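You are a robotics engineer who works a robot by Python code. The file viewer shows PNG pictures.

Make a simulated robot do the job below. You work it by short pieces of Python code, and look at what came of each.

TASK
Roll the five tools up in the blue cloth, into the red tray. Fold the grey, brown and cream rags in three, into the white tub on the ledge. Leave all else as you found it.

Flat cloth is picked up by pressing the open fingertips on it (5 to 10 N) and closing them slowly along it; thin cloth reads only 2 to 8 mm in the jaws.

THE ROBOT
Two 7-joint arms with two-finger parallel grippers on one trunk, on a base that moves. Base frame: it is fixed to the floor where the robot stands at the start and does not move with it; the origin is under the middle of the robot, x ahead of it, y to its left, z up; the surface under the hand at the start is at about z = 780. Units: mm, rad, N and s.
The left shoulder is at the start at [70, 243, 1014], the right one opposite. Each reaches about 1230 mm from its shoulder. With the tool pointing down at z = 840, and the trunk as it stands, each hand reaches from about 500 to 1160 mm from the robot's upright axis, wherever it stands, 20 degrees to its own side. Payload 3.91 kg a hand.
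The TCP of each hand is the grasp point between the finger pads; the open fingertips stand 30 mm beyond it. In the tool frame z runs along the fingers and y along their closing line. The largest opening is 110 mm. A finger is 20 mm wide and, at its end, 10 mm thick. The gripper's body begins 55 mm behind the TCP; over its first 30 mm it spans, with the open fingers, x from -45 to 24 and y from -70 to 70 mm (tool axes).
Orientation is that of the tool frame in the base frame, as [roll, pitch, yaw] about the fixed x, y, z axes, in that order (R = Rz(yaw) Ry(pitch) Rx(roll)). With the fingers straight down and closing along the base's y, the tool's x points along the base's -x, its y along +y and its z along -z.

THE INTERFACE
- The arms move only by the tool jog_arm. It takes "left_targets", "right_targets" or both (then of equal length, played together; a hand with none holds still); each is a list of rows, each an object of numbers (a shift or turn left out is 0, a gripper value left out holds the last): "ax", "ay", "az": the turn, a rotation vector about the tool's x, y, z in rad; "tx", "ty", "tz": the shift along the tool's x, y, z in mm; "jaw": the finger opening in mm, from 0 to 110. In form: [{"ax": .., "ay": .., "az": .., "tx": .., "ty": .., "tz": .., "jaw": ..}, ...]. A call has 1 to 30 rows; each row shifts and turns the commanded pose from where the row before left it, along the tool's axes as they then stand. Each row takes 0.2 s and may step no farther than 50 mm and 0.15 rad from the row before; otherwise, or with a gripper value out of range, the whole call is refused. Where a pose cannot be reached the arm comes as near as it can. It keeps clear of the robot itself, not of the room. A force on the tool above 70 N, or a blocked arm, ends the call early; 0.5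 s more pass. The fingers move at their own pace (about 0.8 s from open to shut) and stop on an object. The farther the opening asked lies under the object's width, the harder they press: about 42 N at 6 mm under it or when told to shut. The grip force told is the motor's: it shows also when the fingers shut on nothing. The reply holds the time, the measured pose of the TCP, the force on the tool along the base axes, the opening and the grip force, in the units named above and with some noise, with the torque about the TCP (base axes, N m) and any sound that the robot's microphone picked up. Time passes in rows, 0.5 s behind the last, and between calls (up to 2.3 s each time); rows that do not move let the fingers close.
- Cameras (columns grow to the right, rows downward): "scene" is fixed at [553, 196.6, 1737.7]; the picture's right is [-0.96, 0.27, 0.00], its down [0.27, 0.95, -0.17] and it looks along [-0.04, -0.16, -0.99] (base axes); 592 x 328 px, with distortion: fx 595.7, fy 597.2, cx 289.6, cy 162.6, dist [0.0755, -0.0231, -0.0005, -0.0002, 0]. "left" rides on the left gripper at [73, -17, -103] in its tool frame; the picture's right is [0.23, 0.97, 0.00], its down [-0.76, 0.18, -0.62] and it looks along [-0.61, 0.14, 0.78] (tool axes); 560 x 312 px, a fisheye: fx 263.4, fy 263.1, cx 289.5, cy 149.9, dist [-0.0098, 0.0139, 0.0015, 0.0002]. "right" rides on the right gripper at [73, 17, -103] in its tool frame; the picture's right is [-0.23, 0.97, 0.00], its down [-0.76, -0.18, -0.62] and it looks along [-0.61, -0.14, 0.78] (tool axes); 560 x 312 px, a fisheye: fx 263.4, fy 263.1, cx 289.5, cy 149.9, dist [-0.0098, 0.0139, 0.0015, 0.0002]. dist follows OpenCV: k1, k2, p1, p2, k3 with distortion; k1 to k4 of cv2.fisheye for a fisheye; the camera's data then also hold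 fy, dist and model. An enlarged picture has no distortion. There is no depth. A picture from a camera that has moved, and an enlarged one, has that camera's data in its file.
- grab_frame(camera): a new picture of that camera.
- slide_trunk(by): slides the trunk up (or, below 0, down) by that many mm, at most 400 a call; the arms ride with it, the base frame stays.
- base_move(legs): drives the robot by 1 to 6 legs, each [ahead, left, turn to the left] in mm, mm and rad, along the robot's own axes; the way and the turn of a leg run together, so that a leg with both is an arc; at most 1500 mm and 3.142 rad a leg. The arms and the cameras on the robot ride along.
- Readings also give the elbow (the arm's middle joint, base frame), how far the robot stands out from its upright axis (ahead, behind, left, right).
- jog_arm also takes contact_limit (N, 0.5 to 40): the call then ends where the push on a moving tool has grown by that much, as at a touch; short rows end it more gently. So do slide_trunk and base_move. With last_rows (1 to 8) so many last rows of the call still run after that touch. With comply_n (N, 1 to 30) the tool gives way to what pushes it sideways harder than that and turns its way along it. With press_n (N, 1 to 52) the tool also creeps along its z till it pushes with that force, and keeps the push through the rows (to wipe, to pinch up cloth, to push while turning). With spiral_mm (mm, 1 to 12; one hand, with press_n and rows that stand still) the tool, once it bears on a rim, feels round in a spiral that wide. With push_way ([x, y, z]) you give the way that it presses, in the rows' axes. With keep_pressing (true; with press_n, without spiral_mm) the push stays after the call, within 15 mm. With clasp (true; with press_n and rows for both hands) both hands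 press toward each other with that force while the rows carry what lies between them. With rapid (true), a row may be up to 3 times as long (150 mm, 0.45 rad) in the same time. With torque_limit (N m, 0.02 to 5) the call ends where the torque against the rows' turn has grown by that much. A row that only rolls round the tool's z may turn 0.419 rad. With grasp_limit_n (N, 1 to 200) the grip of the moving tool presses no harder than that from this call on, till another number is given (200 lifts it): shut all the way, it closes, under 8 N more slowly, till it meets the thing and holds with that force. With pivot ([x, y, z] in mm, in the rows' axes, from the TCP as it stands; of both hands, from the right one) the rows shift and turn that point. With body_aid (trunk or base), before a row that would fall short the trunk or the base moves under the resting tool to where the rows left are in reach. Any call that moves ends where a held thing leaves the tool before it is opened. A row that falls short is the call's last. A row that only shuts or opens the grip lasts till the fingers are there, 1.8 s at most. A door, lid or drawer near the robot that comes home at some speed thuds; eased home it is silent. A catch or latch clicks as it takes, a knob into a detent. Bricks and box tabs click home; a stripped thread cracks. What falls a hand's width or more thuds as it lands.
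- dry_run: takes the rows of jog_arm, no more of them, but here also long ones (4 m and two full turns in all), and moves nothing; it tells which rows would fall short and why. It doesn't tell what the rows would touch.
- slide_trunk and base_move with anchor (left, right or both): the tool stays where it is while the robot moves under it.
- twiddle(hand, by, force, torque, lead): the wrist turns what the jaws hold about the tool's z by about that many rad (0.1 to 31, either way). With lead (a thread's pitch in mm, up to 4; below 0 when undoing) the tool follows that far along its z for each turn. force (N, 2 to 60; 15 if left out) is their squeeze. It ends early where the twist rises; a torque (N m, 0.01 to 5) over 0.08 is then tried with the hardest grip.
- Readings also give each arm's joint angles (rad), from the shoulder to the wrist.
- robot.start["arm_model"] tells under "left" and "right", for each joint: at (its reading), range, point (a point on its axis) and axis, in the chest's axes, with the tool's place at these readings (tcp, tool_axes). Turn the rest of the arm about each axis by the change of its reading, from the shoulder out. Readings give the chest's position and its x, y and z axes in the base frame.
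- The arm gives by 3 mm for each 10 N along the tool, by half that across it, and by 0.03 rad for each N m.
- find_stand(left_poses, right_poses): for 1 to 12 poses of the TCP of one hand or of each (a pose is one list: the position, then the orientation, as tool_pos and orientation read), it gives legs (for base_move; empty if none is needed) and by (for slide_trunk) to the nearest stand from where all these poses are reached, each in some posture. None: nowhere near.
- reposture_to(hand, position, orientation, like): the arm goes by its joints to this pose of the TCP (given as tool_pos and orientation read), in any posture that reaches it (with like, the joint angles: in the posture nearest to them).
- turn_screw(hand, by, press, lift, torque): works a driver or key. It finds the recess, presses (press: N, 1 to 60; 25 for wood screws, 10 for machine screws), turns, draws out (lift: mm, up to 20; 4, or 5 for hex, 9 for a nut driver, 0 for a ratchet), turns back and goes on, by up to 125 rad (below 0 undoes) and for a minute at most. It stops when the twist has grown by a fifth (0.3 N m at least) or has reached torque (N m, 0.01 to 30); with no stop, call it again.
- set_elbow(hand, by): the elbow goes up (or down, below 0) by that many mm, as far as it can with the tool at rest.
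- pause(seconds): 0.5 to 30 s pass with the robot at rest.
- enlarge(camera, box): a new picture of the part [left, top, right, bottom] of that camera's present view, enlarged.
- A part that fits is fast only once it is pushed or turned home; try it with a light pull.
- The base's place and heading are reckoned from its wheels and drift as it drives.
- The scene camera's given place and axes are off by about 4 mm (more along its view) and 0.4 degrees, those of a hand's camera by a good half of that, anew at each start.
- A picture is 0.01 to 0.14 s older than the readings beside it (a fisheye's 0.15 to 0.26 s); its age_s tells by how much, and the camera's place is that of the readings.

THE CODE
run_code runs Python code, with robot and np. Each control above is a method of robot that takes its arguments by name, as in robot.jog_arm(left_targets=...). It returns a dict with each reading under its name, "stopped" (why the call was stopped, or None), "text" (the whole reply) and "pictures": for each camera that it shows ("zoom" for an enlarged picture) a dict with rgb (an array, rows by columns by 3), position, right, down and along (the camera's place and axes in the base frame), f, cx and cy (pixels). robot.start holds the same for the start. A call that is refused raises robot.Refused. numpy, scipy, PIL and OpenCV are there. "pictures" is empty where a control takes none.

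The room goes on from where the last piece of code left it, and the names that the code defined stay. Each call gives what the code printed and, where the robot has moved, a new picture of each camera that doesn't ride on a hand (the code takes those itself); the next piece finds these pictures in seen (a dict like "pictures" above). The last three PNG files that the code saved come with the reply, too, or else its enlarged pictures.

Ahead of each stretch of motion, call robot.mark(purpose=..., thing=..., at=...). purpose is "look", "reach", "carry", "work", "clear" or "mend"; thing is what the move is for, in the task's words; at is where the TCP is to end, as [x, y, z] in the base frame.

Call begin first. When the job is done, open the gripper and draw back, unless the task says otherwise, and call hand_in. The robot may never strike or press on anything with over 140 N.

Request:
begin()

```text
The code runs in /workdir/runs/start0.
time: 0.0
left_tool_pos: [789.6, 400.4, 997.7]
left_orientation: [-3.14, 0.0, 3.142]
left_ft_force: [0.0, 0.0, 0.0]
left_torque: [0.0, 0.0, 0.0]
left_gripper_width: 110.0
left_grip_force: 0.1
left_joint angles: [1.892, 1.009, -1.667, 1.684, 1.756, -1.719, 0.681]
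left_elbow: [374.0, 681.0, 1112.0]
right_tool_pos: [520.2, -155.2, 1034.2]
right_orientation: [3.142, 0.0, -3.141]
right_ft_force: [0.0, 0.0, 0.0]
right_torque: [0.0, 0.0, 0.0]
right_gripper_width: 110.0
right_grip_force: 0.1
right_joint angles: [1.913, 0.892, -1.445, 2.293, -1.154, 1.714, -1.695]
right_elbow: [415.0, -640.0, 1142.0]
trunk travel left (down, up): [-459.0, 481.0]
robot x, y, heading: [0.7, -1.3, 0.004]
stands out: [850.0, 270.0, 770.0, 720.0]
chest position: [8.8, 1.0, 1013.7]
chest axes: [[1.0, 0.0, -0.0087], [0.0, 1.0, -0.001], [0.0087, 0.001, 1.0]]
at 0 s; pictures: scene
```

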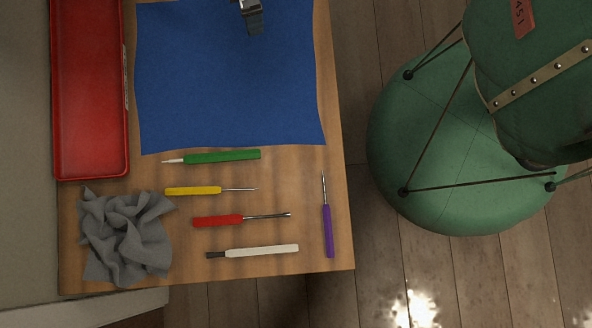

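```python
import numpy as np, cv2, os
from PIL import Image
print(robot.start.keys())
print(robot.start["arm_model"])
for c in ["left","right"]:
    r=robot.grab_frame(camera=c)
    p=r["pictures"][c]
    print({k:v for k,v in p.items() if k!="rgb"})
    Image.fromarray(p["rgb"]).resize((1120,624),Image.LANCZOS).save(f"{c}.png")
r=robot.grab_frame(camera="scene")
p=r["pictures"]["scene"]
print({k:v for k,v in p.items() if k!="rgb"})
Image.fromarray(p["rgb"]).resize((1184,656),Image.LANCZOS).save(f"scene.png")
print(r["text"])
```

```text
dict_keys(['stopped', 'text', 'time', 'left_tool_pos', 'left_orientation', 'left_ft_force', 'left_torque', 'left_gripper_width', 'left_grip_force', 'left_joint angles', 'left_elbow', 'right_tool_pos', 'right_orientation', 'right_ft_force', 'right_torque', 'right_gripper_width', 'right_grip_force', 'right_joint angles', 'right_elbow', 'trunk travel left (down, up)', 'robot x, y, heading', 'stands out', 'chest position', 'chest axes', 'pictures', 'arm_model'])
{'left': {'at': [1.89194, 1.00967, -1.66766, 1.68372, 1.75563, -1.7195, 0.68015], 'range': [[-1.15192, 2.96706], [-0.40143, 2.56563], [-2.56563, 2.56563], [0.03491, 2.51327], [-2.86234, 2.86234], [-2.00713, 2.00713], [-3.00197, 3.00197]], 'point': [[61.2, 154.9, 1.4], [61.2, 241.5, 1.5], [142.9, 378.8, 29.6], [364.2, 679.6, 101.9], [508.7, 609.3, 134.6], [768.9, 398.1, 189.1], [769.8, 398.2, 134.1]], 'axis': [[0.0, -1.0, -0.001], [-0.3239, -0.001, 0.9461], [-0.5035, -0.8465, -0.1732], [0.2449, 0.0524, -0.9681], [-0.7665, 0.6219, -0.1603], [-0.6286, -0.7777, -0.0113], [-0.0167, -0.0011, 0.9999]], 'slides': [False, False, False, False, False, False, False], 'tcp': [772.1, 398.3, -0.9], 'tool_axes': [[-0.9999, -0.0004, -0.0167], [-0.0004, 1.0, 0.001], [0.0167, 0.0011, -0.9999]]}, 'right':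 {'at': [1.91306, 0.89186, -1.44461, 2.29406, -1.15436, 1.71322, -1.69524], 'range': [[-1.15192, 2.96706], [-0.40143, 2.56563], [-2.56563, 2.56563], [0.03491, 2.51327], [-2.86234, 2.86234], [-2.00713, 2.00713], [-3.00197, 3.00197]], 'point': [[61.2, -156.9, 1.1], [61.2, -243.5, 1.0], [156.9, -369.8, 35.9], [405.4, -641.4, 131.6], [457.9, -490.9, 170.3], [498.9, -157.6, 219.8], [499.8, -157.5, 164.8]], 'axis': [[0.0, -1.0, -0.001], [0.3438, 0.0009, -0.9391], [0.5897, -0.7784, 0.2151], [-0.433, -0.0799, 0.8979], [0.1208, 0.9819, 0.1457], [-0.9921, 0.1246, -0.0167], [0.0171, 0.0016, -0.9999]], 'slides': [False, False, False, False, False, False, False], 'tcp': [502.1, -157.3, 29.8], 'tool_axes': [[-0.9999, 0.0005, -0.0171], [0.0005, 1.0, 0.0016], [0.0171, 0.0016, -0.9999]]}}
{'position': array([ 717.1,  382.9, 1100.6]), 'right': array([-0.2279,  0.9737, -0.0016]), 'down': array([0.7621, 0.1794, 0.6222]), 'along': array([ 0.6061,  0.1406, -0.7829]), 'f': 263.4, 'cx': 289.5, 'cy': 149.9, 'fy': 263.1, 'dist': array([-0.0098,  0.0139,  0.0015,  0.0002]), 'model': 'fisheye', 'age_s': 0.212}
{'position': array([ 448.2, -138.3, 1136.5]), 'right': array([ 0.2273,  0.9738, -0.0013]), 'down': array([ 0.7618, -0.177 ,  0.6231]), 'along': array([ 0.6066, -0.1426, -0.7822]), 'f': 263.4, 'cx': 289.5, 'cy': 149.9, 'fy': 263.1, 'dist': array([-0.0098,  0.0139,  0.0015,  0.0002]), 'model': 'fisheye', 'age_s': 0.196}
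{'position': array([ 553. ,  196.6, 1737.7]), 'right': array([-0.963 ,  0.2695,  0.    ]), 'down': array([ 0.2657,  0.9495, -0.1666]), 'along': array([-0.0449, -0.1604, -0.986 ]), 'f': 595.7, 'cx': 289.6, 'cy': 162.6, 'fy': 597.2, 'dist': array([ 0.0755, -0.0231, -0.0005, -0.0002,  0.    ]), 'model': 'radial', 'age_s': 0.024}
taken
at 0 s; pictures: left.png, right.png, scene.png
```

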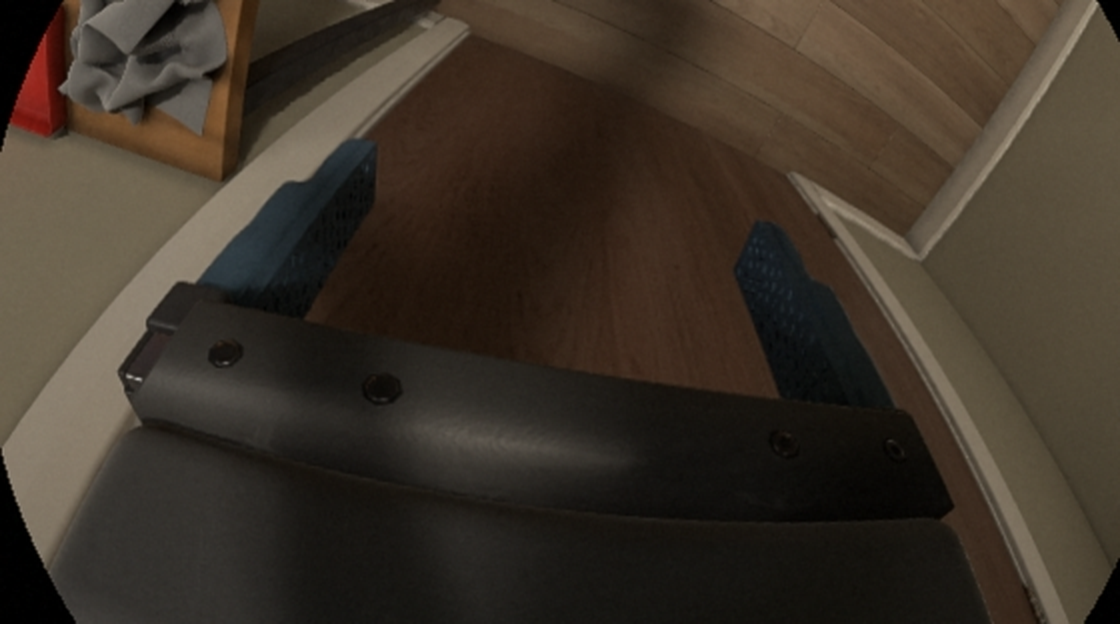

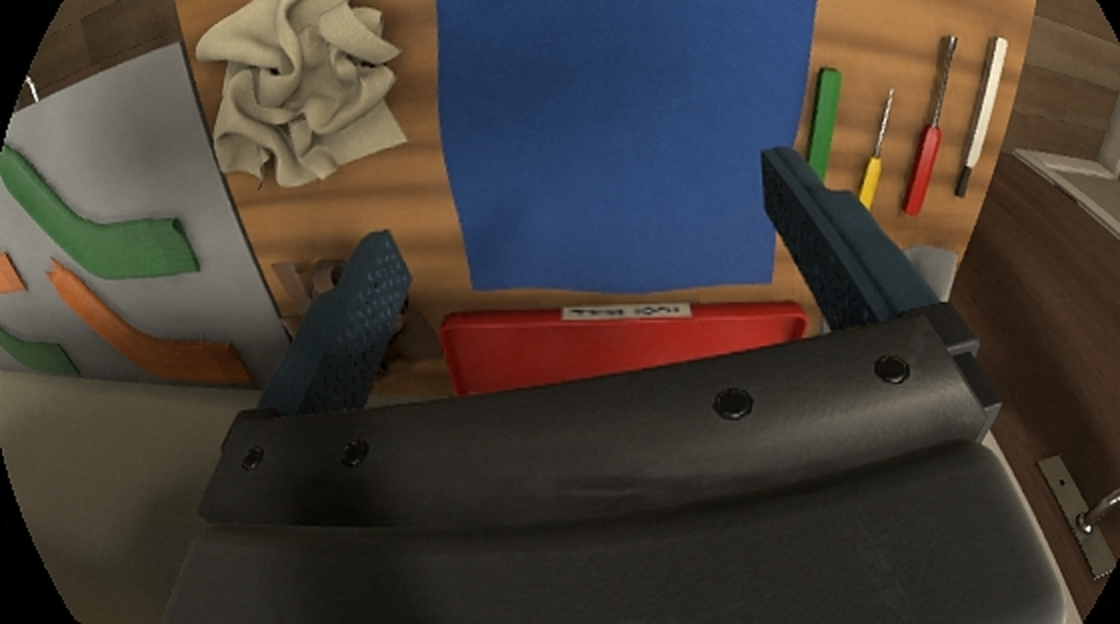

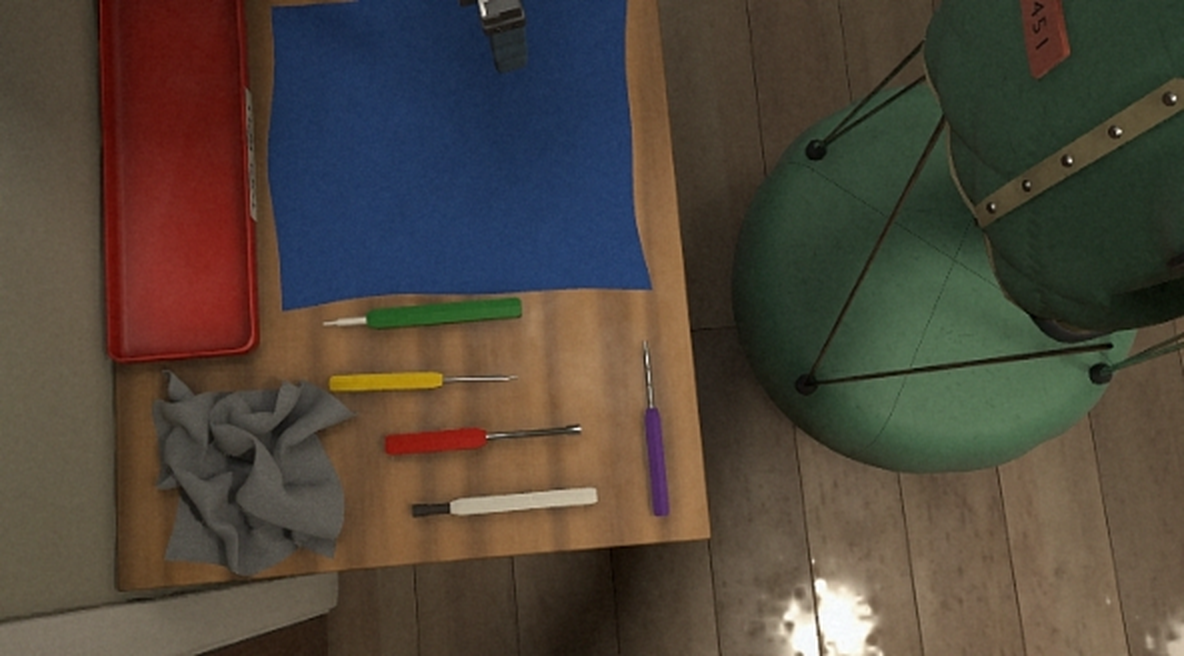

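```python
helpers = r'''
import numpy as np, cv2
from PIL import Image, ImageDraw
from scipy.spatial.transform import Rotation as Rot
def proj(p, P):
    P=np.asarray(P,float); d=P-p["position"]
    x=d@p["right"]; y=d@p["down"]; z=d@p["along"]
    fy=p.get("fy",p["f"]); k=p.get("dist",None); m=p.get("model",None)
    if m=="fisheye":
        r=np.hypot(x,y); th=np.arctan2(r,z)
        td=th*(1+k[0]*th**2+k[1]*th**4+k[2]*th**6+k[3]*th**8)
        s=td/np.maximum(r,1e-9); u=x*s; v=y*s
    else:
        z=np.maximum(z,1e-3); a=x/z; b=y/z
        if k is not None and m=="radial":
            r2=np.minimum(a*a+b*b,1.0); s=1+k[0]*r2+k[1]*r2**2+k[4]*r2**3
            u=a*s+2*k[2]*a*b+k[3]*(r2+2*a*a); v=b*s+k[2]*(r2+2*b*b)+2*k[3]*a*b
        else: u,v=a,b
    return np.stack([u*p["f"]+p["cx"], v*fy+p["cy"]],-1)
def ray(p,u,v):
    fy=p.get("fy",p["f"]); k=p.get("dist",None); m=p.get("model",None)
    a=(u-p["cx"])/p["f"]; b=(v-p["cy"])/fy
    if m=="fisheye":
        td=np.hypot(a,b); th=td
        for i in range(20): th=td/(1+k[0]*th**2+k[1]*th**4+k[2]*th**6+k[3]*th**8)
        s=np.sin(th)/max(td,1e-9); d=np.array([a*s,b*s,np.cos(th)])
    else:
        if m=="radial":
            a0,b0=a,b
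            for i in range(20):
                r2=a*a+b*b; s=1+k[0]*r2+k[1]*r2**2+k[4]*r2**3
                a=(a0-2*k[2]*a*b-k[3]*(r2+2*a*a))/s; b=(b0-k[2]*(r2+2*b*b)-2*k[3]*a*b)/s
        d=np.array([a,b,1.0])
    D=d[0]*p["right"]+d[1]*p["down"]+d[2]*p["along"]
    return D/np.linalg.norm(D)
def hit(p,u,v,z):
    D=ray(p,u,v); t=(z-p["position"][2])/D[2]; return p["position"]+t*D
def tri(obs):
    A=np.zeros((3,3)); b=np.zeros(3)
    for p,u,v in obs:
        D=ray(p,u,v); M=np.eye(3)-np.outer(D,D); A+=M; b+=M@p["position"]
    X=np.linalg.solve(A,b)
    return X,[float(np.linalg.norm(np.cross(X-p["position"],ray(p,u,v)))) for p,u,v in obs]
def Rm(o): return Rot.from_euler("xyz",o).as_matrix()
def eul(R): return Rot.from_matrix(R).as_euler("xyz")
'''
open("helpers.py","w").write(helpers); exec(helpers)
S0=robot.grab_frame(camera="scene")["pictures"]["scene"]
R0=robot.grab_frame(camera="right")["pictures"]["right"]
L0=robot.grab_frame(camera="left")["pictures"]["left"]
# triangulate things
print(tri([(S0,283/2,309/2),(R0,772/2,284/2)]))
print(tri([(S0,273/2,7/2),(R0,472/2,290/2)]))
print(tri([(S0,521/2,307/2),(R0,829/2,69/2)]))
print(tri([(S0,597/2,496/2),(R0,1001/2,38/2)]))
print(tri([(S0,118/2,589/2),(L0,222/2,181/2)]))
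for uv in [(118,589),(709,538),(658,0),(283,309),(273,7),(651,289),(627,0),(112,360),(257,352),(100,0),(245,0)]:
    print(uv,hit(S0,uv[0]/2,uv[1]/2,780).round())
```

```text
(array([736.5124003 , -35.26654098, 790.16547854]), [1.0224729618551283, 1.0224729618552348])
(array([ 683.42447983, -284.4006462 ,  793.74905815]), [0.6393536236731375, 0.6393536236732494])
(array([552.98583258,  14.97168248, 792.56916483]), [2.0437499729845854, 2.0437499729847732])
(array([535.62479931, 176.30223167, 790.11958378]), [2.7555714169661103, 2.755571416966092])
(array([911.05550142, 144.45083531, 781.36148904]), [1.863074532376481, 1.8630745323763058])
(118, 589) [910. 144. 780.]
(709, 538) [457. 232. 780.]
(658, 0) [ 370. -210.  780.]
(283, 309) [738. -37. 780.]
(273, 7) [ 685. -291.  780.]
(651, 289) [445.  28. 780.]
(627, 0) [ 395. -217.  780.]
(112, 360) [878. -33. 780.]
(257, 352) [766.  -8. 780.]
(100, 0) [ 823. -334.  780.]
(245, 0) [ 706. -303.  780.]
at 0 s; pictures: none, as the robot has not moved
```

```python
h2=r'''
TH=np.radians(-11.2)
U=np.array([np.cos(TH),np.sin(TH),0]); V=np.array([-np.sin(TH),np.cos(TH),0]); Z=np.array([0,0,1.0])
RT=np.stack([U,V,Z],1)
def W(u,v=None,z=None):
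    if v is None: return RT@np.asarray(u,float)
    return RT@np.array([u,v,z],float)
def T(P): return np.asarray(P,float)@RT
def ortho(p,ur,vr,z=780,s=1.5,grid=50,name=None,gain=1.0,pts=None):
    # picture up = +u, picture left = +v
    us=np.arange(ur[1],ur[0],-1/s); vs=np.arange(vr[1],vr[0],-1/s)
    vv,uu=np.meshgrid(vs,us)
    P=uu[...,None]*U+vv[...,None]*V+z*Z
    q=proj(p,P).astype(np.float32)
    im=cv2.remap(p["rgb"],q[...,0],q[...,1],cv2.INTER_CUBIC)
    im=np.clip(im.astype(float)*gain,0,255).astype(np.uint8)
    if grid:
        o=im.copy()
        for u in range(int(np.ceil(ur[0]/grid))*grid,int(ur[1])+1,grid):
            y=int(round((ur[1]-u)*s)); cv2.line(o,(0,y),(o.shape[1],y),(255,255,255),1)
        for v in range(int(np.ceil(vr[0]/grid))*grid,int(vr[1])+1,grid):
            x=int(round((vr[1]-v)*s)); cv2.line(o,(x,0),(x,o.shape[0]),(255,255,255),1)
        im=cv2.addWeighted(im,0.78,o,0.22,0)
        for u in range(int(np.ceil(ur[0]/grid))*grid,int(ur[1])+1,grid):
            y=int(round((ur[1]-u)*s)); cv2.putText(im,str(u),(2,y-2),0,0.4,(255,255,0),1,cv2.LINE_AA)
        for v in range(int(np.ceil(vr[0]/grid))*grid,int(vr[1])+1,grid):
            x=int(round((vr[1]-v)*s)); cv2.putText(im,str(v),(x+2,12),0,0.4,(0,255,255),1,cv2.LINE_AA)
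    if pts:
        for (u,v) in pts: cv2.circle(im,(int((vr[1]-v)*s),int((ur[1]-u)*s)),4,(255,0,255),1,cv2.LINE_AA)
    if name: Image.fromarray(im).save(name)
    return im
def save(p,name,k=2,gain=1.0):
    im=np.clip(p["rgb"].astype(float)*gain,0,255).astype(np.uint8)
    Image.fromarray(im).resize((int(im.shape[1]*k),int(im.shape[0]*k)),Image.LANCZOS).save(name)
'''
open("helpers.py","a").write(h2); exec(h2)
ortho(S0,(350,950),(-250,400),785,1.6,name="a.png")
ortho(R0,(350,1000),(-900,400),785,1.0,name="b.png",gain=1.2);
```

```text
at 0 s; pictures: a.png, b.png
```

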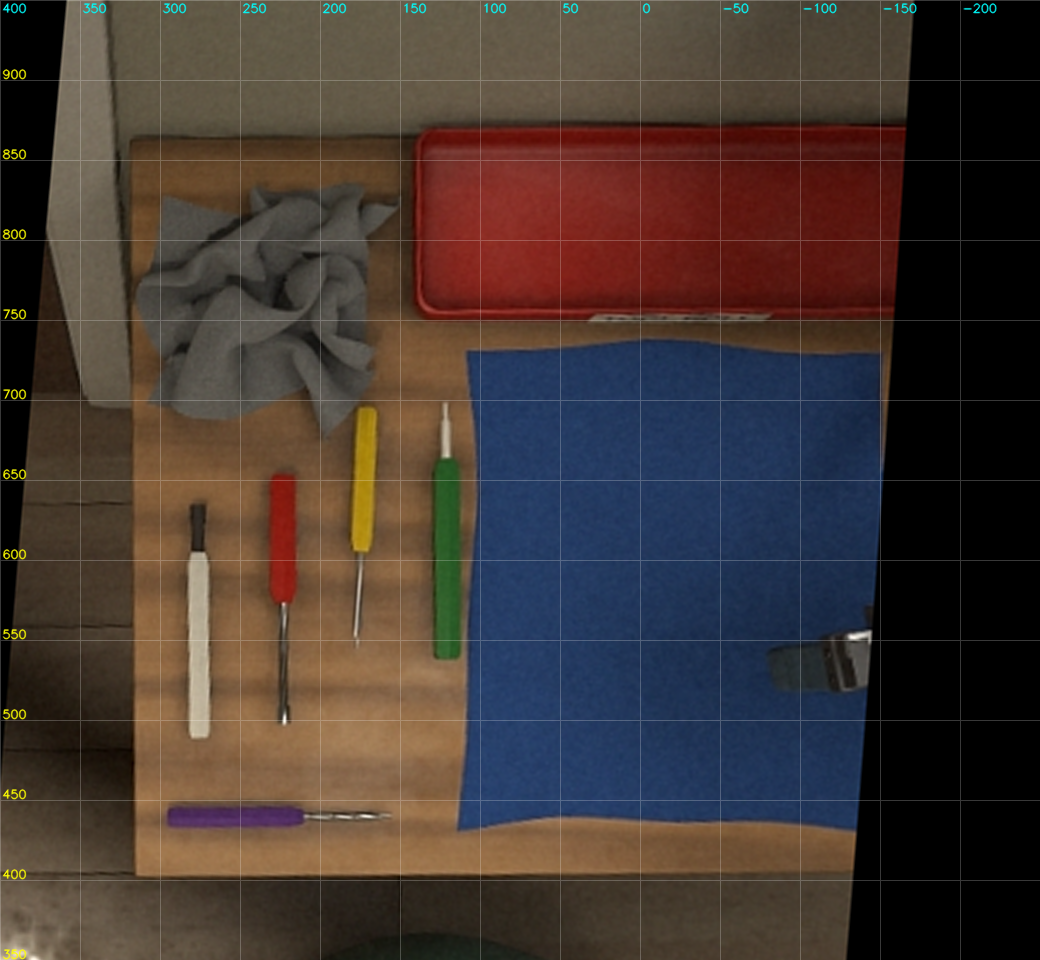

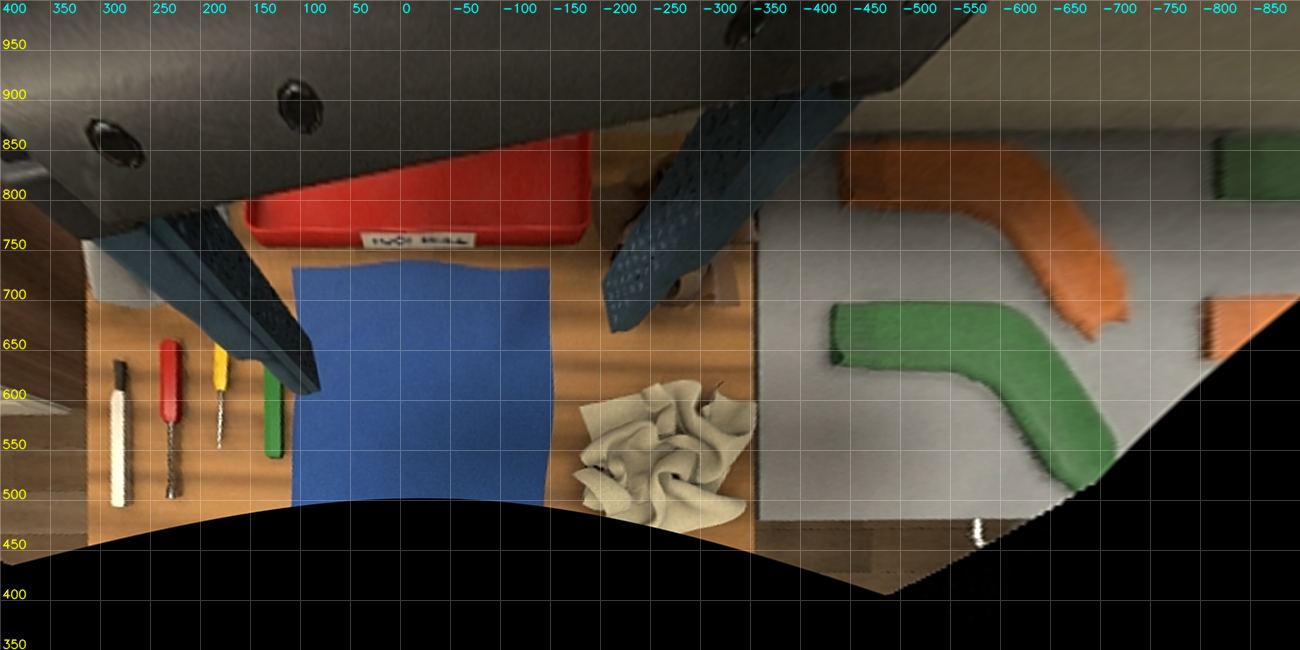

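```python
def zoom(cam,box,name=None,gain=1.0):
    r=robot.enlarge(camera=cam,box=[int(b) for b in box]); p=r["pictures"]["zoom"]
    if name: save(p,name,1,gain)
    return p
Z1=zoom("scene",[150,135,350,275],"a.png",1.2); print(Z1["rgb"].shape,{k:v for k,v in Z1.items() if k!="rgb"})
Z2=zoom("right",[385,0,535,125],"b.png",1.1); print(Z2["rgb"].shape)
Z3=zoom("scene",[60,170,200,300],"c.png",1.4)
def Rdown(yaw_t,tilt_u=0,tilt_v=0):
    # yaw_t = 0: tool x along -U, closing along V
    R=np.stack([-U,V,-Z],1)
    R=Rot.from_rotvec(Z*np.radians(yaw_t)).as_matrix()@R
    R=Rot.from_rotvec(V*np.radians(tilt_v)).as_matrix()@Rot.from_rotvec(U*np.radians(tilt_u)).as_matrix()@R
    return R
def pose(u,v,z,R): return [float(x) for x in list(W(u,v,z))+list(eul(R))]
print(robot.find_stand(left_poses=[pose(440,250,812,Rdown(-90)),pose(550,275,812,Rdown(0)),pose(650,-20,815,Rdown(-90)),pose(800,240,815,Rdown(0))])["text"])
print(robot.find_stand(right_poses=[pose(650,-20,815,Rdown(90,0,25)),pose(520,-20,825,Rdown(90,0,-60)),pose(810,-20,830,Rdown(90))])["text"])
```

```text
(328, 592, 3) {'position': array([ 553. ,  196.6, 1737.7]), 'right': array([-0.963 ,  0.2695,  0.    ]), 'down': array([ 0.2657,  0.9495, -0.1666]), 'along': array([-0.0449, -0.1604, -0.986 ]), 'f': 1403.3, 'cx': 388.5, 'cy': 64.7, 'age_s': 0.024}
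(560, 560, 3)
legs: []
by: 0.0
legs: []
by: 200.0
at 0 s; pictures: scene, a.png, b.png, c.png
```

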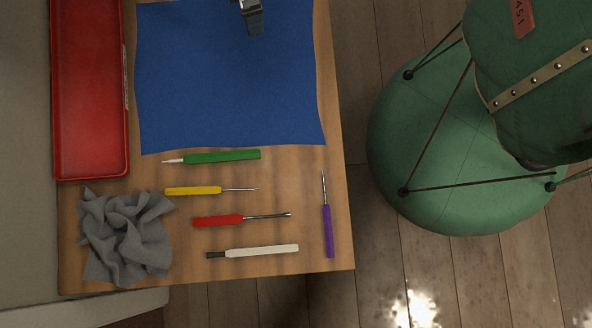

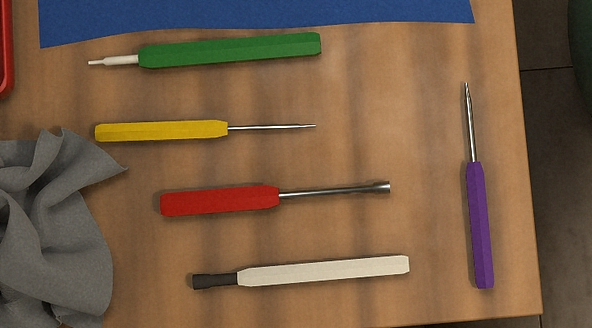

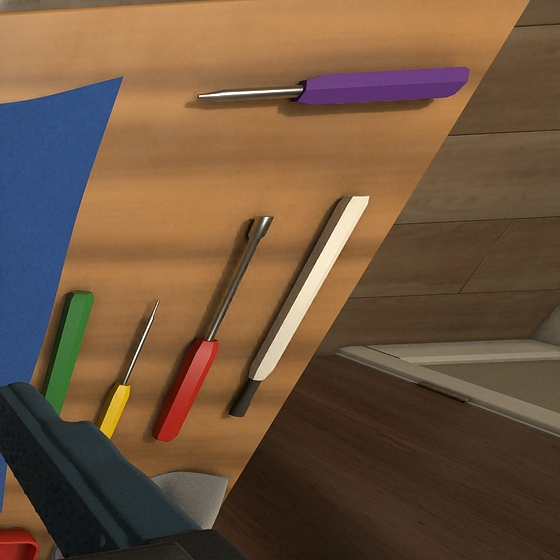

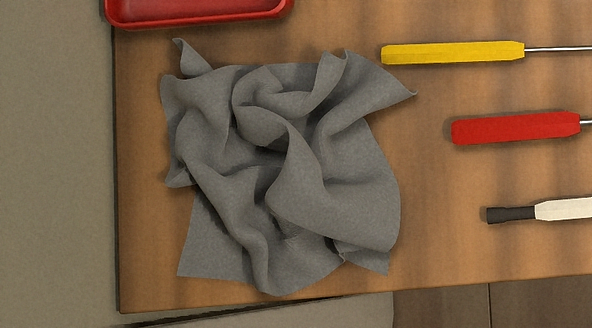

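```python
Z4=zoom("right",[0,0,200,312],"a.png",1.3); print({k:v for k,v in Z4.items() if k!="rgb"})
Z5=zoom("right",[70,0,240,200],"b.png",1.3)
Z6=zoom("left",[380,0,560,312],"c.png",1.3)
print({k:v for k,v in Z2.items() if k!="rgb"})
```

```text
{'position': array([ 448.2, -138.3, 1136.5]), 'right': array([ 0.2273,  0.9738, -0.0013]), 'down': array([ 0.7618, -0.177 ,  0.6231]), 'along': array([ 0.6066, -0.1426, -0.7822]), 'f': 130.6, 'cx': 279.8, 'cy': 279.8, 'age_s': 0.196}
{'position': array([ 448.2, -138.3, 1136.5]), 'right': array([ 0.2273,  0.9738, -0.0013]), 'down': array([ 0.7618, -0.177 ,  0.6231]), 'along': array([ 0.6066, -0.1426, -0.7822]), 'f': 458.9, 'cx': -175.1, 'cy': 527.3, 'age_s': 0.196}
at 0 s; pictures: a.png, b.png, c.png
```

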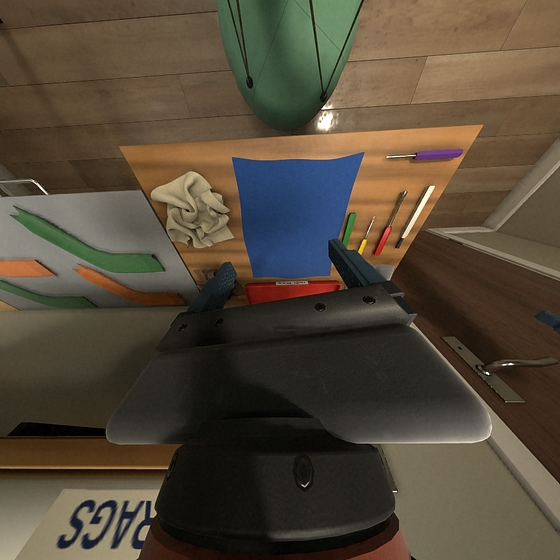

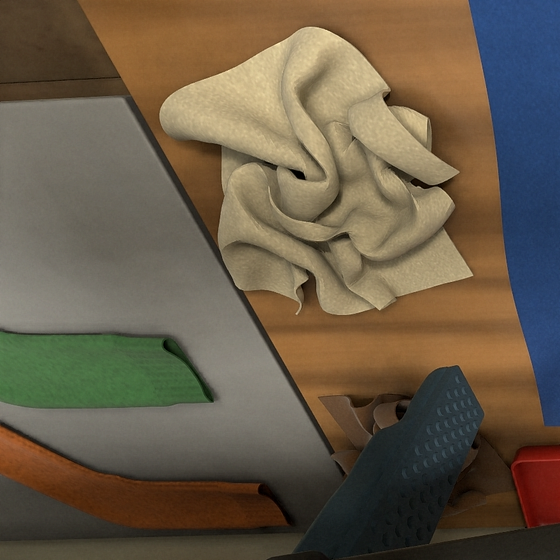

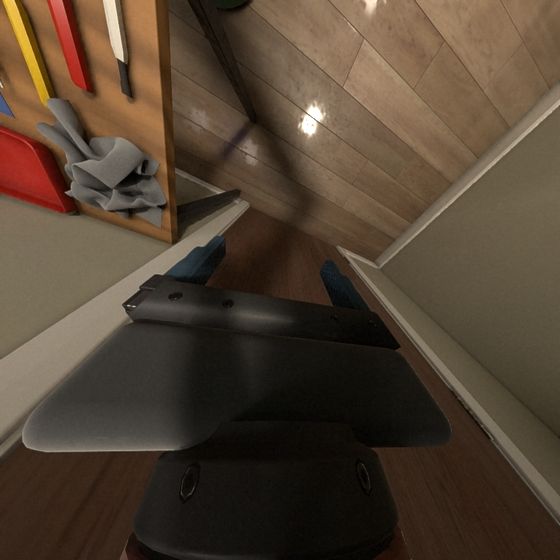

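```python
def hitu(p,u,v,uu):
    D=T(ray(p,u,v)); o=T(p["position"]); t=(uu-o[0])/D[0]; return o+t*D
for uv in [(0,437),(100,438),(0,466),(160,470),(0,471),(0,476),(160,476),(62,490),(155,489),(40,555),(20,423),(105,428),(395,490),(392,455)]:
    print(uv,[hitu(Z4,*uv,uu).round().tolist() for uu in (865,750,700)])
save(Z4,"a.png",2,1.4)
ortho(Z4,(350,950),(-500,400),785,1.2,name="b.png",gain=1.2);
```

```text
(0, 437) [[865.0, -635.0, 1129.0], [750.0, -466.0, 1131.0], [700.0, -392.0, 1132.0]]
(100, 438) [[865.0, -422.0, 1130.0], [750.0, -315.0, 1132.0], [700.0, -268.0, 1133.0]]
(0, 466) [[865.0, -575.0, 1163.0], [750.0, -423.0, 1155.0], [700.0, -357.0, 1152.0]]
(160, 470) [[865.0, -273.0, 1166.0], [750.0, -209.0, 1157.0], [700.0, -180.0, 1154.0]]
(0, 471) [[865.0, -566.0, 1168.0], [750.0, -417.0, 1159.0], [700.0, -352.0, 1155.0]]
(0, 476) [[865.0, -557.0, 1173.0], [750.0, -411.0, 1162.0], [700.0, -347.0, 1158.0]]
(160, 476) [[865.0, -269.0, 1171.0], [750.0, -205.0, 1161.0], [700.0, -178.0, 1157.0]]
(62, 490) [[865.0, -426.0, 1185.0], [750.0, -317.0, 1171.0], [700.0, -270.0, 1165.0]]
(155, 489) [[865.0, -269.0, 1183.0], [750.0, -205.0, 1170.0], [700.0, -178.0, 1164.0]]
(40, 555) [[865.0, -394.0, 1233.0], [750.0, -294.0, 1205.0], [700.0, -251.0, 1193.0]]
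(20, 423) [[865.0, -624.0, 1109.0], [750.0, -458.0, 1117.0], [700.0, -386.0, 1121.0]]
(105, 428) [[865.0, -426.0, 1117.0], [750.0, -317.0, 1122.0], [700.0, -270.0, 1125.0]]
(395, 490) [[865.0, 122.0, 1182.0], [750.0, 73.0, 1169.0], [700.0, 51.0, 1163.0]]
(392, 455) [[865.0, 139.0, 1149.0], [750.0, 85.0, 1145.0], [700.0, 62.0, 1144.0]]
at 0 s; pictures: a.png, b.png
```

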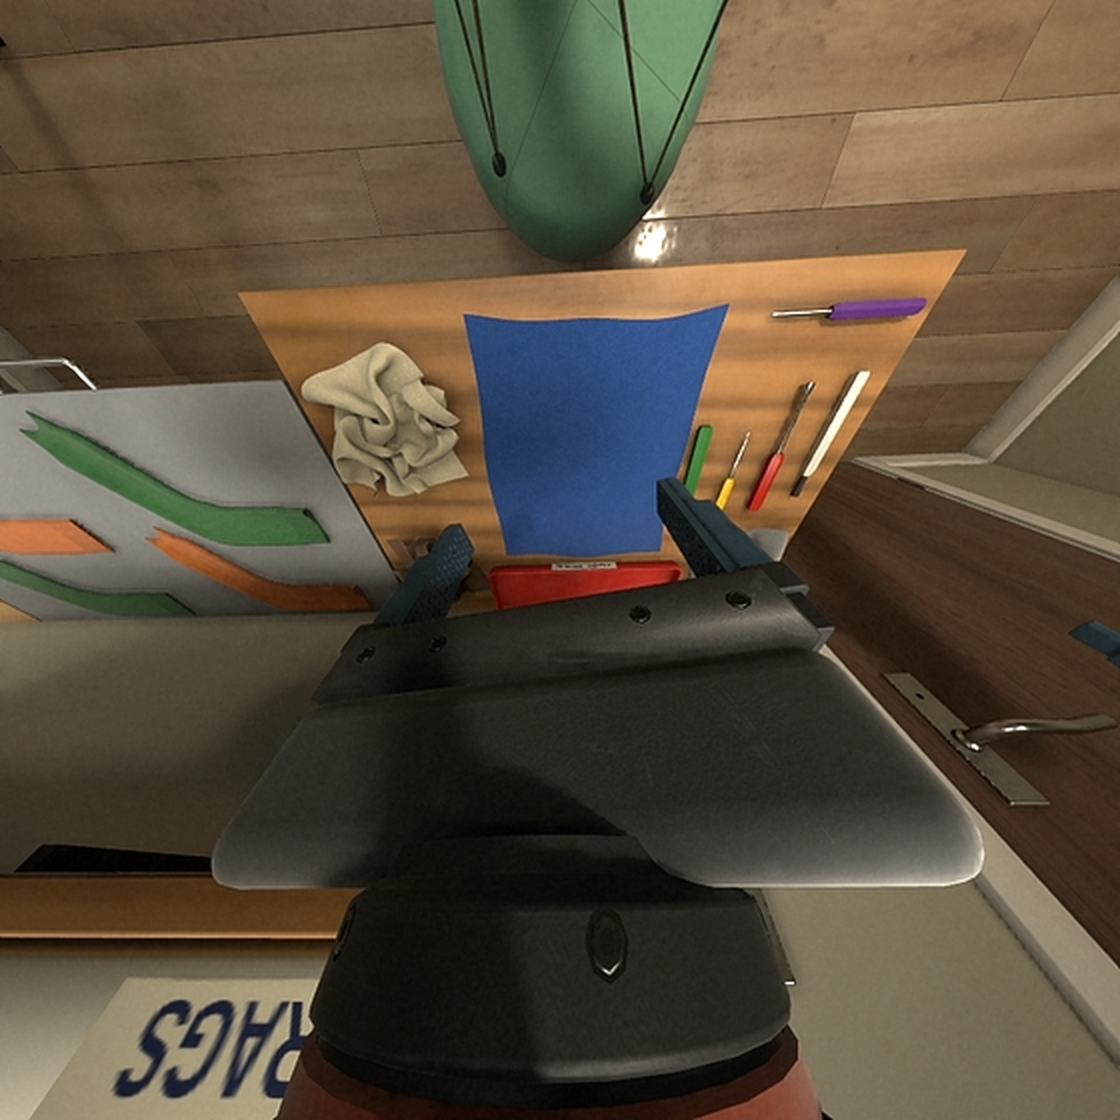

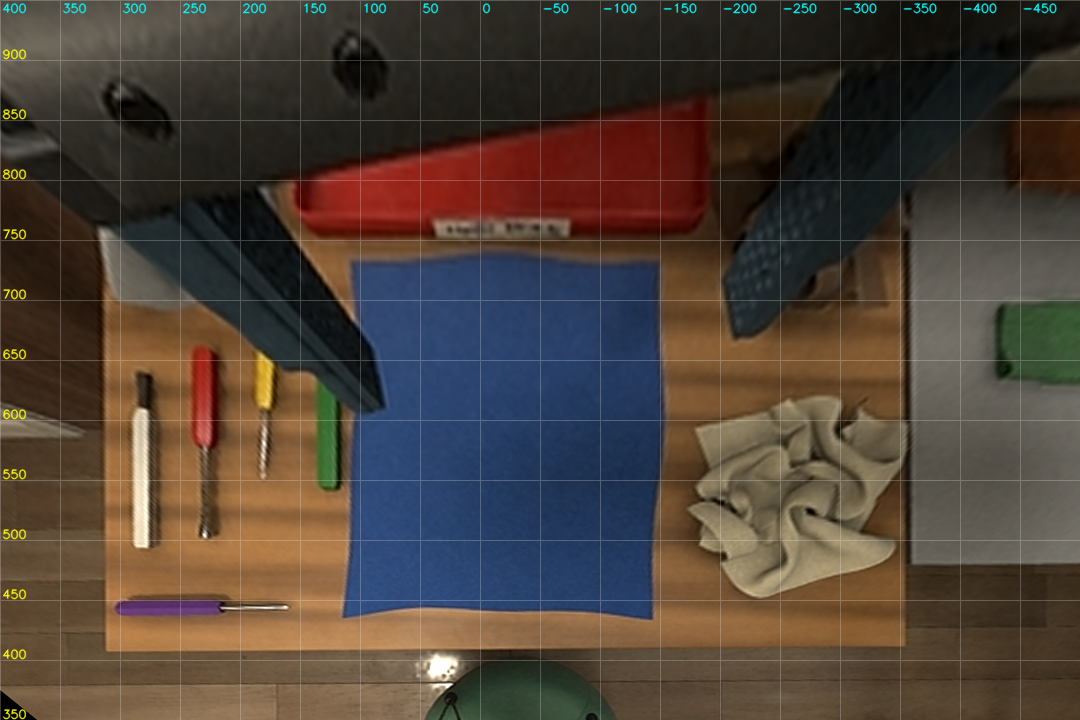

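```python
h3=r'''
from scipy.spatial.transform import Slerp
from scipy.interpolate import CubicSpline, PchipInterpolator
def Rdown(yaw_t,tilt_u=0,tilt_v=0):
    R=np.stack([-U,V,-Z],1)
    R=Rot.from_rotvec(Z*np.radians(yaw_t)).as_matrix()@R
    R=Rot.from_rotvec(V*np.radians(tilt_v)).as_matrix()@Rot.from_rotvec(U*np.radians(tilt_u)).as_matrix()@R
    return R
def rows_from(P0,R0,poses):
    rows=[];P,R=np.array(P0,float),R0
    for q in poses:
        Pn,Rn=np.array(q[0],float),q[1]
        t=R.T@(Pn-P); a=Rot.from_matrix(R.T@Rn).as_rotvec()
        row=dict(tx=float(t[0]),ty=float(t[1]),tz=float(t[2]),ax=float(a[0]),ay=float(a[1]),az=float(a[2]))
        if len(q)>2 and q[2] is not None: row["jaw"]=float(q[2])
        rows.append(row); P,R=Pn,Rn
    return rows
'''
open("helpers.py","a").write(h3); exec(h3)
ST=dict(robot.start)
def cur(h): return np.array(ST[h+"_tool_pos"],float),Rm(ST[h+"_orientation"])
def dry(h,poses,B=None):
    P,R=cur(h)
    ps=[]
    for (p,r) in poses:
        p=W(p)
        if B is not None:
            Rb=Rot.from_rotvec(Z*B[2]).as_matrix(); p=Rb.T@(p-np.array([B[0],B[1],0])); r=Rb.T@r
        ps.append((p,r))
    try: return robot.dry_run(**{h+"_targets":rows_from(P,R,ps)})["text"]
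    except robot.Refused as e: return "REF "+str(e)
Bq=list(W(-130,-10,0)[:2])+[TH]
# tilt_v>0: turn about +V : tool z (down) swings toward -U, i.e. body toward the wall
print(Rdown(-90,0,30)[:,2]@U)
for B in (None,Bq):
    print("=====",B)
    print(dry("left",[((600,200,900),Rdown(0)),((560,275,812),Rdown(0)),((640,-20,830),Rdown(-90)),((440,250,812),Rdown(-90)),((640,-20,815),Rdown(-90,0,25)),((600,-20,830),Rdown(-90,0,-60)),((520,-20,830),Rdown(-90,0,-60)),((450,100,812),Rdown(-90))],B))
    print(dry("right",[((712,-100,812),Rdown(90)),((640,-20,815),Rdown(90,0,25)),((600,-20,830),Rdown(90,0,-60)),((520,-20,830),Rdown(90,0,-60)),((450,-100,812),Rdown(90)),((450,-100,812),Rdown(0))],B))
```

```text
-0.49999999999999994
===== None
left hand would fall short: row 6, 7, 8 (row 6: the arm would meet the other arm; short by 25.0 mm and 0.855 rad; another posture of the arm reaches the last pose; with body_aid the robot looks for a place from which the rows are in reach)
right hand would fall short: row 1, 2, 3, 4, 5, 6 (row 1: joint 7 at its end (1 is at the shoulder); short by 68.0 mm and 0.332 rad; the last pose is in reach with the trunk moved by -200.0 mm; with body_aid the robot looks for a place from which the rows are in reach)
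===== [np.float64(-129.46651370759463), np.float64(15.44091410510444), np.float64(-0.1954768762233649)]
every row is in reach
right hand would fall short: row 1, 2, 3, 5, 6 (row 1: joint 7 at its end (1 is at the shoulder); short by 131.0 mm and 0.524 rad; another posture of the arm reaches the last pose; with body_aid the robot looks for a place from which the rows are in reach)
at 0 s; pictures: scene
```

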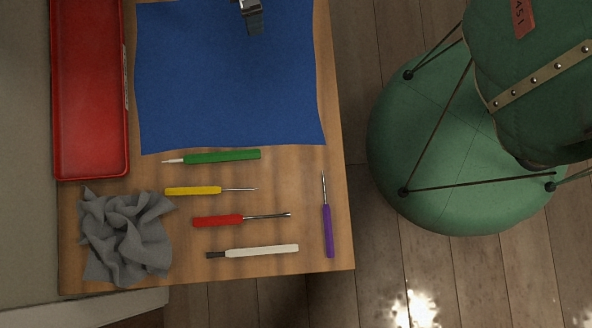

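```python
pairs={"purple tip":((466,82),(197,97)),"purple neck":((474,163),(302,91)),"purple end":((484,288),(468,80)),
"white end":((409,264),(355,199)),"white neck":((238,278),(255,379)),"white tip":((193,282),(237,414)),
"red tip":((389,186),(263,218)),"red neck":((279,196),(208,342)),"red end":((161,205),(163,439)),
"yellow tip":((316,126),(158,298)),"yellow neck":((228,128),(123,386)),"green end":((321,43),(81,293)),"blue corner":((474,23),(122,77)),"table corner":((542,314),(530,0))}
for k,(a,b) in pairs.items():
    X,e=tri([(Z1,*a),(Z2,*b)]); print(k,T(X).round(1),np.round(e,1),"| scene@787",T(hit(Z1,*a,787)).round(1)[:2],"right@787",T(hit(Z2,*b,787)).round(1)[:2])
Z7=zoom("right",[200,120,420,220],"a.png",1.2)
Z8=zoom("scene",[30,0,200,190],"b.png",1.3)
```

```text
purple tip [442.8 156.8 790.9] [2.8 2.8] | scene@787 [439.8 156.2] right@787 [445.4 159. ]
purple neck [442.3 212.6 791.6] [2.8 2.8] | scene@787 [439.2 212.1] right@787 [444.9 215.9]
purple end [442.2 296.2 794.8] [1.8 1.8] | scene@787 [439.9 296.2] right@787 [443.5 303.9]
white end [492.1 276.1 790. ] [3.4 3.4] | scene@787 [488.6 276.4] right@787 [495.7 278.5]
white neck [605.4 276.2 790.4] [2.3 2.3] | scene@787 [603.6 276.8] right@787 [609.1 278.9]
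white tip [634.6 276.7 791.1] [1.5 1.5] | scene@787 [633.8 277.1] right@787 [638.1 280.2]
red tip [500.6 223.3 792.2] [2.6 2.6] | scene@787 [498.  223.2] right@787 [503.8 227.1]
red neck [574.8 224.  794.2] [2.7 2.7] | scene@787 [572.7 224.2] right@787 [579.8 229.2]
red end [652.9 224.  794.8] [1.8 1.8] | scene@787 [652.5 224.1] right@787 [659.  229.7]
yellow tip [546.1 178.5 789.9] [1.8 1.8] | scene@787 [544.4 178.6] right@787 [548.5 180.1]
yellow neck [606.  175.3 793.9] [2.6 2.6] | scene@787 [604.4 175.3] right@787 [611.4 179.1]
green end [539.3 122.2 794.9] [2.6 2.6] | scene@787 [537.  121.4] right@787 [543.5 125.6]
blue corner [433.1 115.3 785.1] [2.5 2.5] | scene@787 [430.7 115.6] right@787 [435.9 114.3]
table corner [408.  316.5 781.9] [5.7 5.7] | scene@787 [402.8 316.2] right@787 [414.5 310.9]
at 0 s; pictures: a.png, b.png
```

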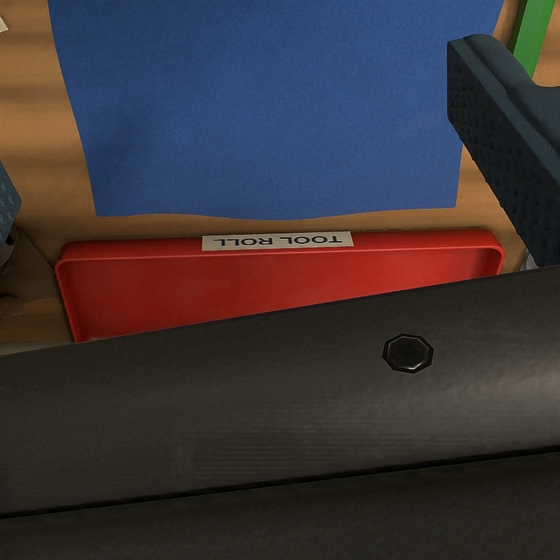

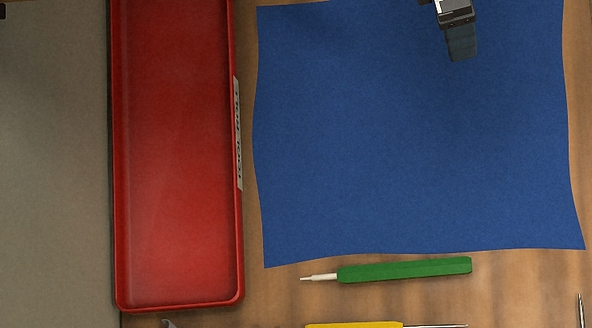

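```python
h4=r'''
import time
LOG=[]
def upd(r,quiet=False):
    for k,v in r.items():
        if k not in("pictures","text"): ST[k]=v
    if not quiet: rep(r)
    return r
def desc(h):
    P,R=cur(h); zt=T(R[:,2]); xt=T(R[:,0])
    return f"{h[0].upper()} uvz={T(P).round(1).tolist()} z={zt.round(2).tolist()} x={xt.round(2).tolist()} jaw={ST[h+'_gripper_width']} gf={ST[h+'_grip_force']} F={T(ST[h+'_ft_force']).round(1).tolist()} q={np.round(ST[h+'_joint angles'],2).tolist()} elb={T(ST[h+'_elbow']).round().tolist()}"
def rep(r=None,hs=("left","right")):
    if r is not None:
        extra=[l for l in r["text"].split("\n") if not l.startswith(("left_","right_","time","trunk","robot x","stands","chest"))]
        print("t=",r.get("time"),"stopped:",r.get("stopped"),extra)
    for h in hs: print("  ",desc(h))
def cur(h): return np.array(ST[h+"_tool_pos"],float),Rm(ST[h+"_orientation"])
def mark(purpose,thing,at): robot.mark(purpose=purpose,thing=thing,at=[float(x) for x in W(at)])
def dense(P0,R0,j0,wps,blend=40):
    # polyline through waypoints (table frame pos, R, jaw) with rounded corners; returns dense samples
    Ps=[np.array(P0,float)]+[W(w[0]) for w in wps]; Rs=[R0]; Js=[j0]
    for w in wps:
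        Rs.append(w[1] if len(w)>1 and w[1] is not None else Rs[-1]); Js.append(w[2] if len(w)>2 and w[2] is not None else Js[-1])
    n=len(Ps); L=[max(np.linalg.norm(Ps[i+1]-Ps[i]),np.linalg.norm(Rot.from_matrix(Rs[i].T@Rs[i+1]).as_rotvec())*200,1e-3) for i in range(n-1)]
    S=np.concatenate([[0],np.cumsum(L)]); s=np.linspace(0,S[-1],600)
    Pa=np.array(Ps); P=np.stack([np.interp(s,S,Pa[:,k]) for k in range(3)],1); par=s.copy()
    for i in range(1,n-1):
        b=min(blend,L[i-1]*0.5,L[i]*0.5); m=(s>S[i]-b)&(s<S[i]+b)
        if b<=0 or not m.any(): continue
        t=((s[m]-(S[i]-b))/(2*b))[:,None]
        A=Pa[i]+(Pa[i-1]-Pa[i])*b/L[i-1]; B=Pa[i]+(Pa[i+1]-Pa[i])*b/L[i]
        P[m]=(1-t)**2*A+2*t*(1-t)*Pa[i]+t*t*B
    R=Slerp(S,Rot.from_matrix(np.array(Rs)))(np.clip(s,0,S[-1])); J=np.interp(s,S,Js)
    return P,R,J
def cost(P,R,step,astep):
    d=np.linalg.norm(np.diff(P,axis=0),axis=1)/step; a=(R[:-1].inv()*R[1:]).magnitude()/astep
    return np.concatenate([[0],np.cumsum(np.maximum(np.maximum(d,a),1e-9))])
JAW={"left":110.,"right":110.}
def plan(paths,step=42,astep=0.135,blend=40,ease=True,nmin=1,n=None):
    D={h:dense(*cur(h),JAW[h],w,blend) for h,w in paths.items()}
    C={h:cost(D[h][0],D[h][1],step,astep) for h in D}
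    tot=max(c[-1] for c in C.values())
    if n is None: n=max(int(np.ceil(tot+(1.4 if ease and tot>1 else 0))),nmin)
    w=np.ones(n)
    if ease and n>=4: w[0]=0.55; w[-1]=0.35; w[-2]=0.75
    f=np.cumsum(w)/w.sum(); out={}
    for h in D:
        P,R,J=D[h]; idx=np.interp(f*C[h][-1],C[h],np.arange(len(P))); ii=np.arange(len(P))
        Pn=np.stack([np.interp(idx,ii,P[:,k]) for k in range(3)],1); Rn=Slerp(ii,R)(np.clip(idx,0,ii[-1])).as_matrix(); Jn=np.interp(idx,ii,J)
        usej=any(len(x)>2 and x[2] is not None for x in paths[h]) and np.ptp(J)>0
        out[h]=rows_from(*cur(h),[(Pn[i],Rn[i],float(np.clip(Jn[i],0,110)) if usej else None) for i in range(n)])
    return out
def jog(rows,quiet=False,**kw):
    n=len(next(iter(rows.values()))); r=None
    for i in range(0,n,30):
        r=robot.jog_arm(**{h+"_targets":rows[h][i:i+30] for h in rows},**kw); upd(r,True)
        for h in rows:
            for q in rows[h][i:i+30]:
                if "jaw" in q: JAW[h]=q["jaw"]
        if r["stopped"]: break
    if not quiet or r["stopped"]: rep(r,list(rows))
    return r
def go(left=None,right=None,step=42,astep=0.135,blend=40,ease=True,nmin=1,n=None,check=True,quiet=False,tail=None,**kw):
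    paths={h:w for h,w in(("left",left),("right",right)) if w}
    rows=plan(paths,step,astep,blend,ease,nmin,n)
    if check:
        t=robot.dry_run(**{h+"_targets":rows[h][:30] for h in rows})["text"]
        if "fall short" in t: raise RuntimeError(t)
    if tail:
        for h in rows: rows[h]+= [dict(x) for x in (tail[h] if isinstance(tail,dict) else tail)]
    return jog(rows,quiet,**kw)
def test(left=None,right=None,**kw):
    paths={h:w for h,w in(("left",left),("right",right)) if w}
    rows=plan(paths,step=120,astep=0.35,ease=False)
    return robot.dry_run(**{h+"_targets":rows[h][:30] for h in rows})["text"]
def grab(c): return robot.grab_frame(camera=c)["pictures"][c]
def zoom(cam,box,name=None,gain=1.0):
    r=robot.enlarge(camera=cam,box=[int(b) for b in box]); p=r["pictures"]["zoom"]
    if name: save(p,name,1,gain)
    return p
def zoomat(cam,c,rad,name=None,gain=1.2):
    p=grab(cam); q=proj(p,W(c)); d=np.linalg.norm(W(c)-p["position"]); k=p["f"]*rad/d
    H,Wd=p["rgb"].shape[:2]
    box=[max(0,q[0]-k),max(0,q[1]-k),min(Wd,q[0]+k),min(H,q[1]+k)]
    return zoom(cam,box,name,gain)
'''
open("helpers.py","a").write(h4); exec(h4)
mark("reach","tools",(430,250,1000))
r=upd(robot.base_move(legs=[[-130,0,-0.199]])); print(ST["robot x, y, heading"])
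L1=grab("left"); R1=grab("right")
ortho(R1,(350,950),(-400,400),785,1.2,name="a.png",gain=1.2);
Z9=zoom("left",[0,0,200,312]); save(Z9,"b.png",2,1.3)
Z10=zoom("right",[0,0,200,312]); save(Z10,"c.png",2,1.3)
```

```text
t= 1.9 stopped: None []
   L uvz=[669.5, 376.6, 997.4] z=[-0.0, -0.0, -1.0] x=[-1.0, 0.02, 0.0] jaw=110.0 gf=0.0 F=[0.3, -0.1, -0.1] q=[1.89, 1.01, -1.67, 1.68, 1.76, -1.72, 0.68] elb=[258.0, 663.0, 1112.0]
   R uvz=[391.4, -174.6, 1033.8] z=[-0.0, -0.0, -1.0] x=[-1.0, 0.02, 0.0] jaw=110.0 gf=0.1 F=[0.2, 0.2, 0.2] q=[1.91, 0.89, -1.44, 2.29, -1.15, 1.71, -1.7] elb=[279.0, -657.0, 1142.0]
[-125.7, 15.8, -0.209]
at 2 s; pictures: scene, a.png, b.png, c.png
```

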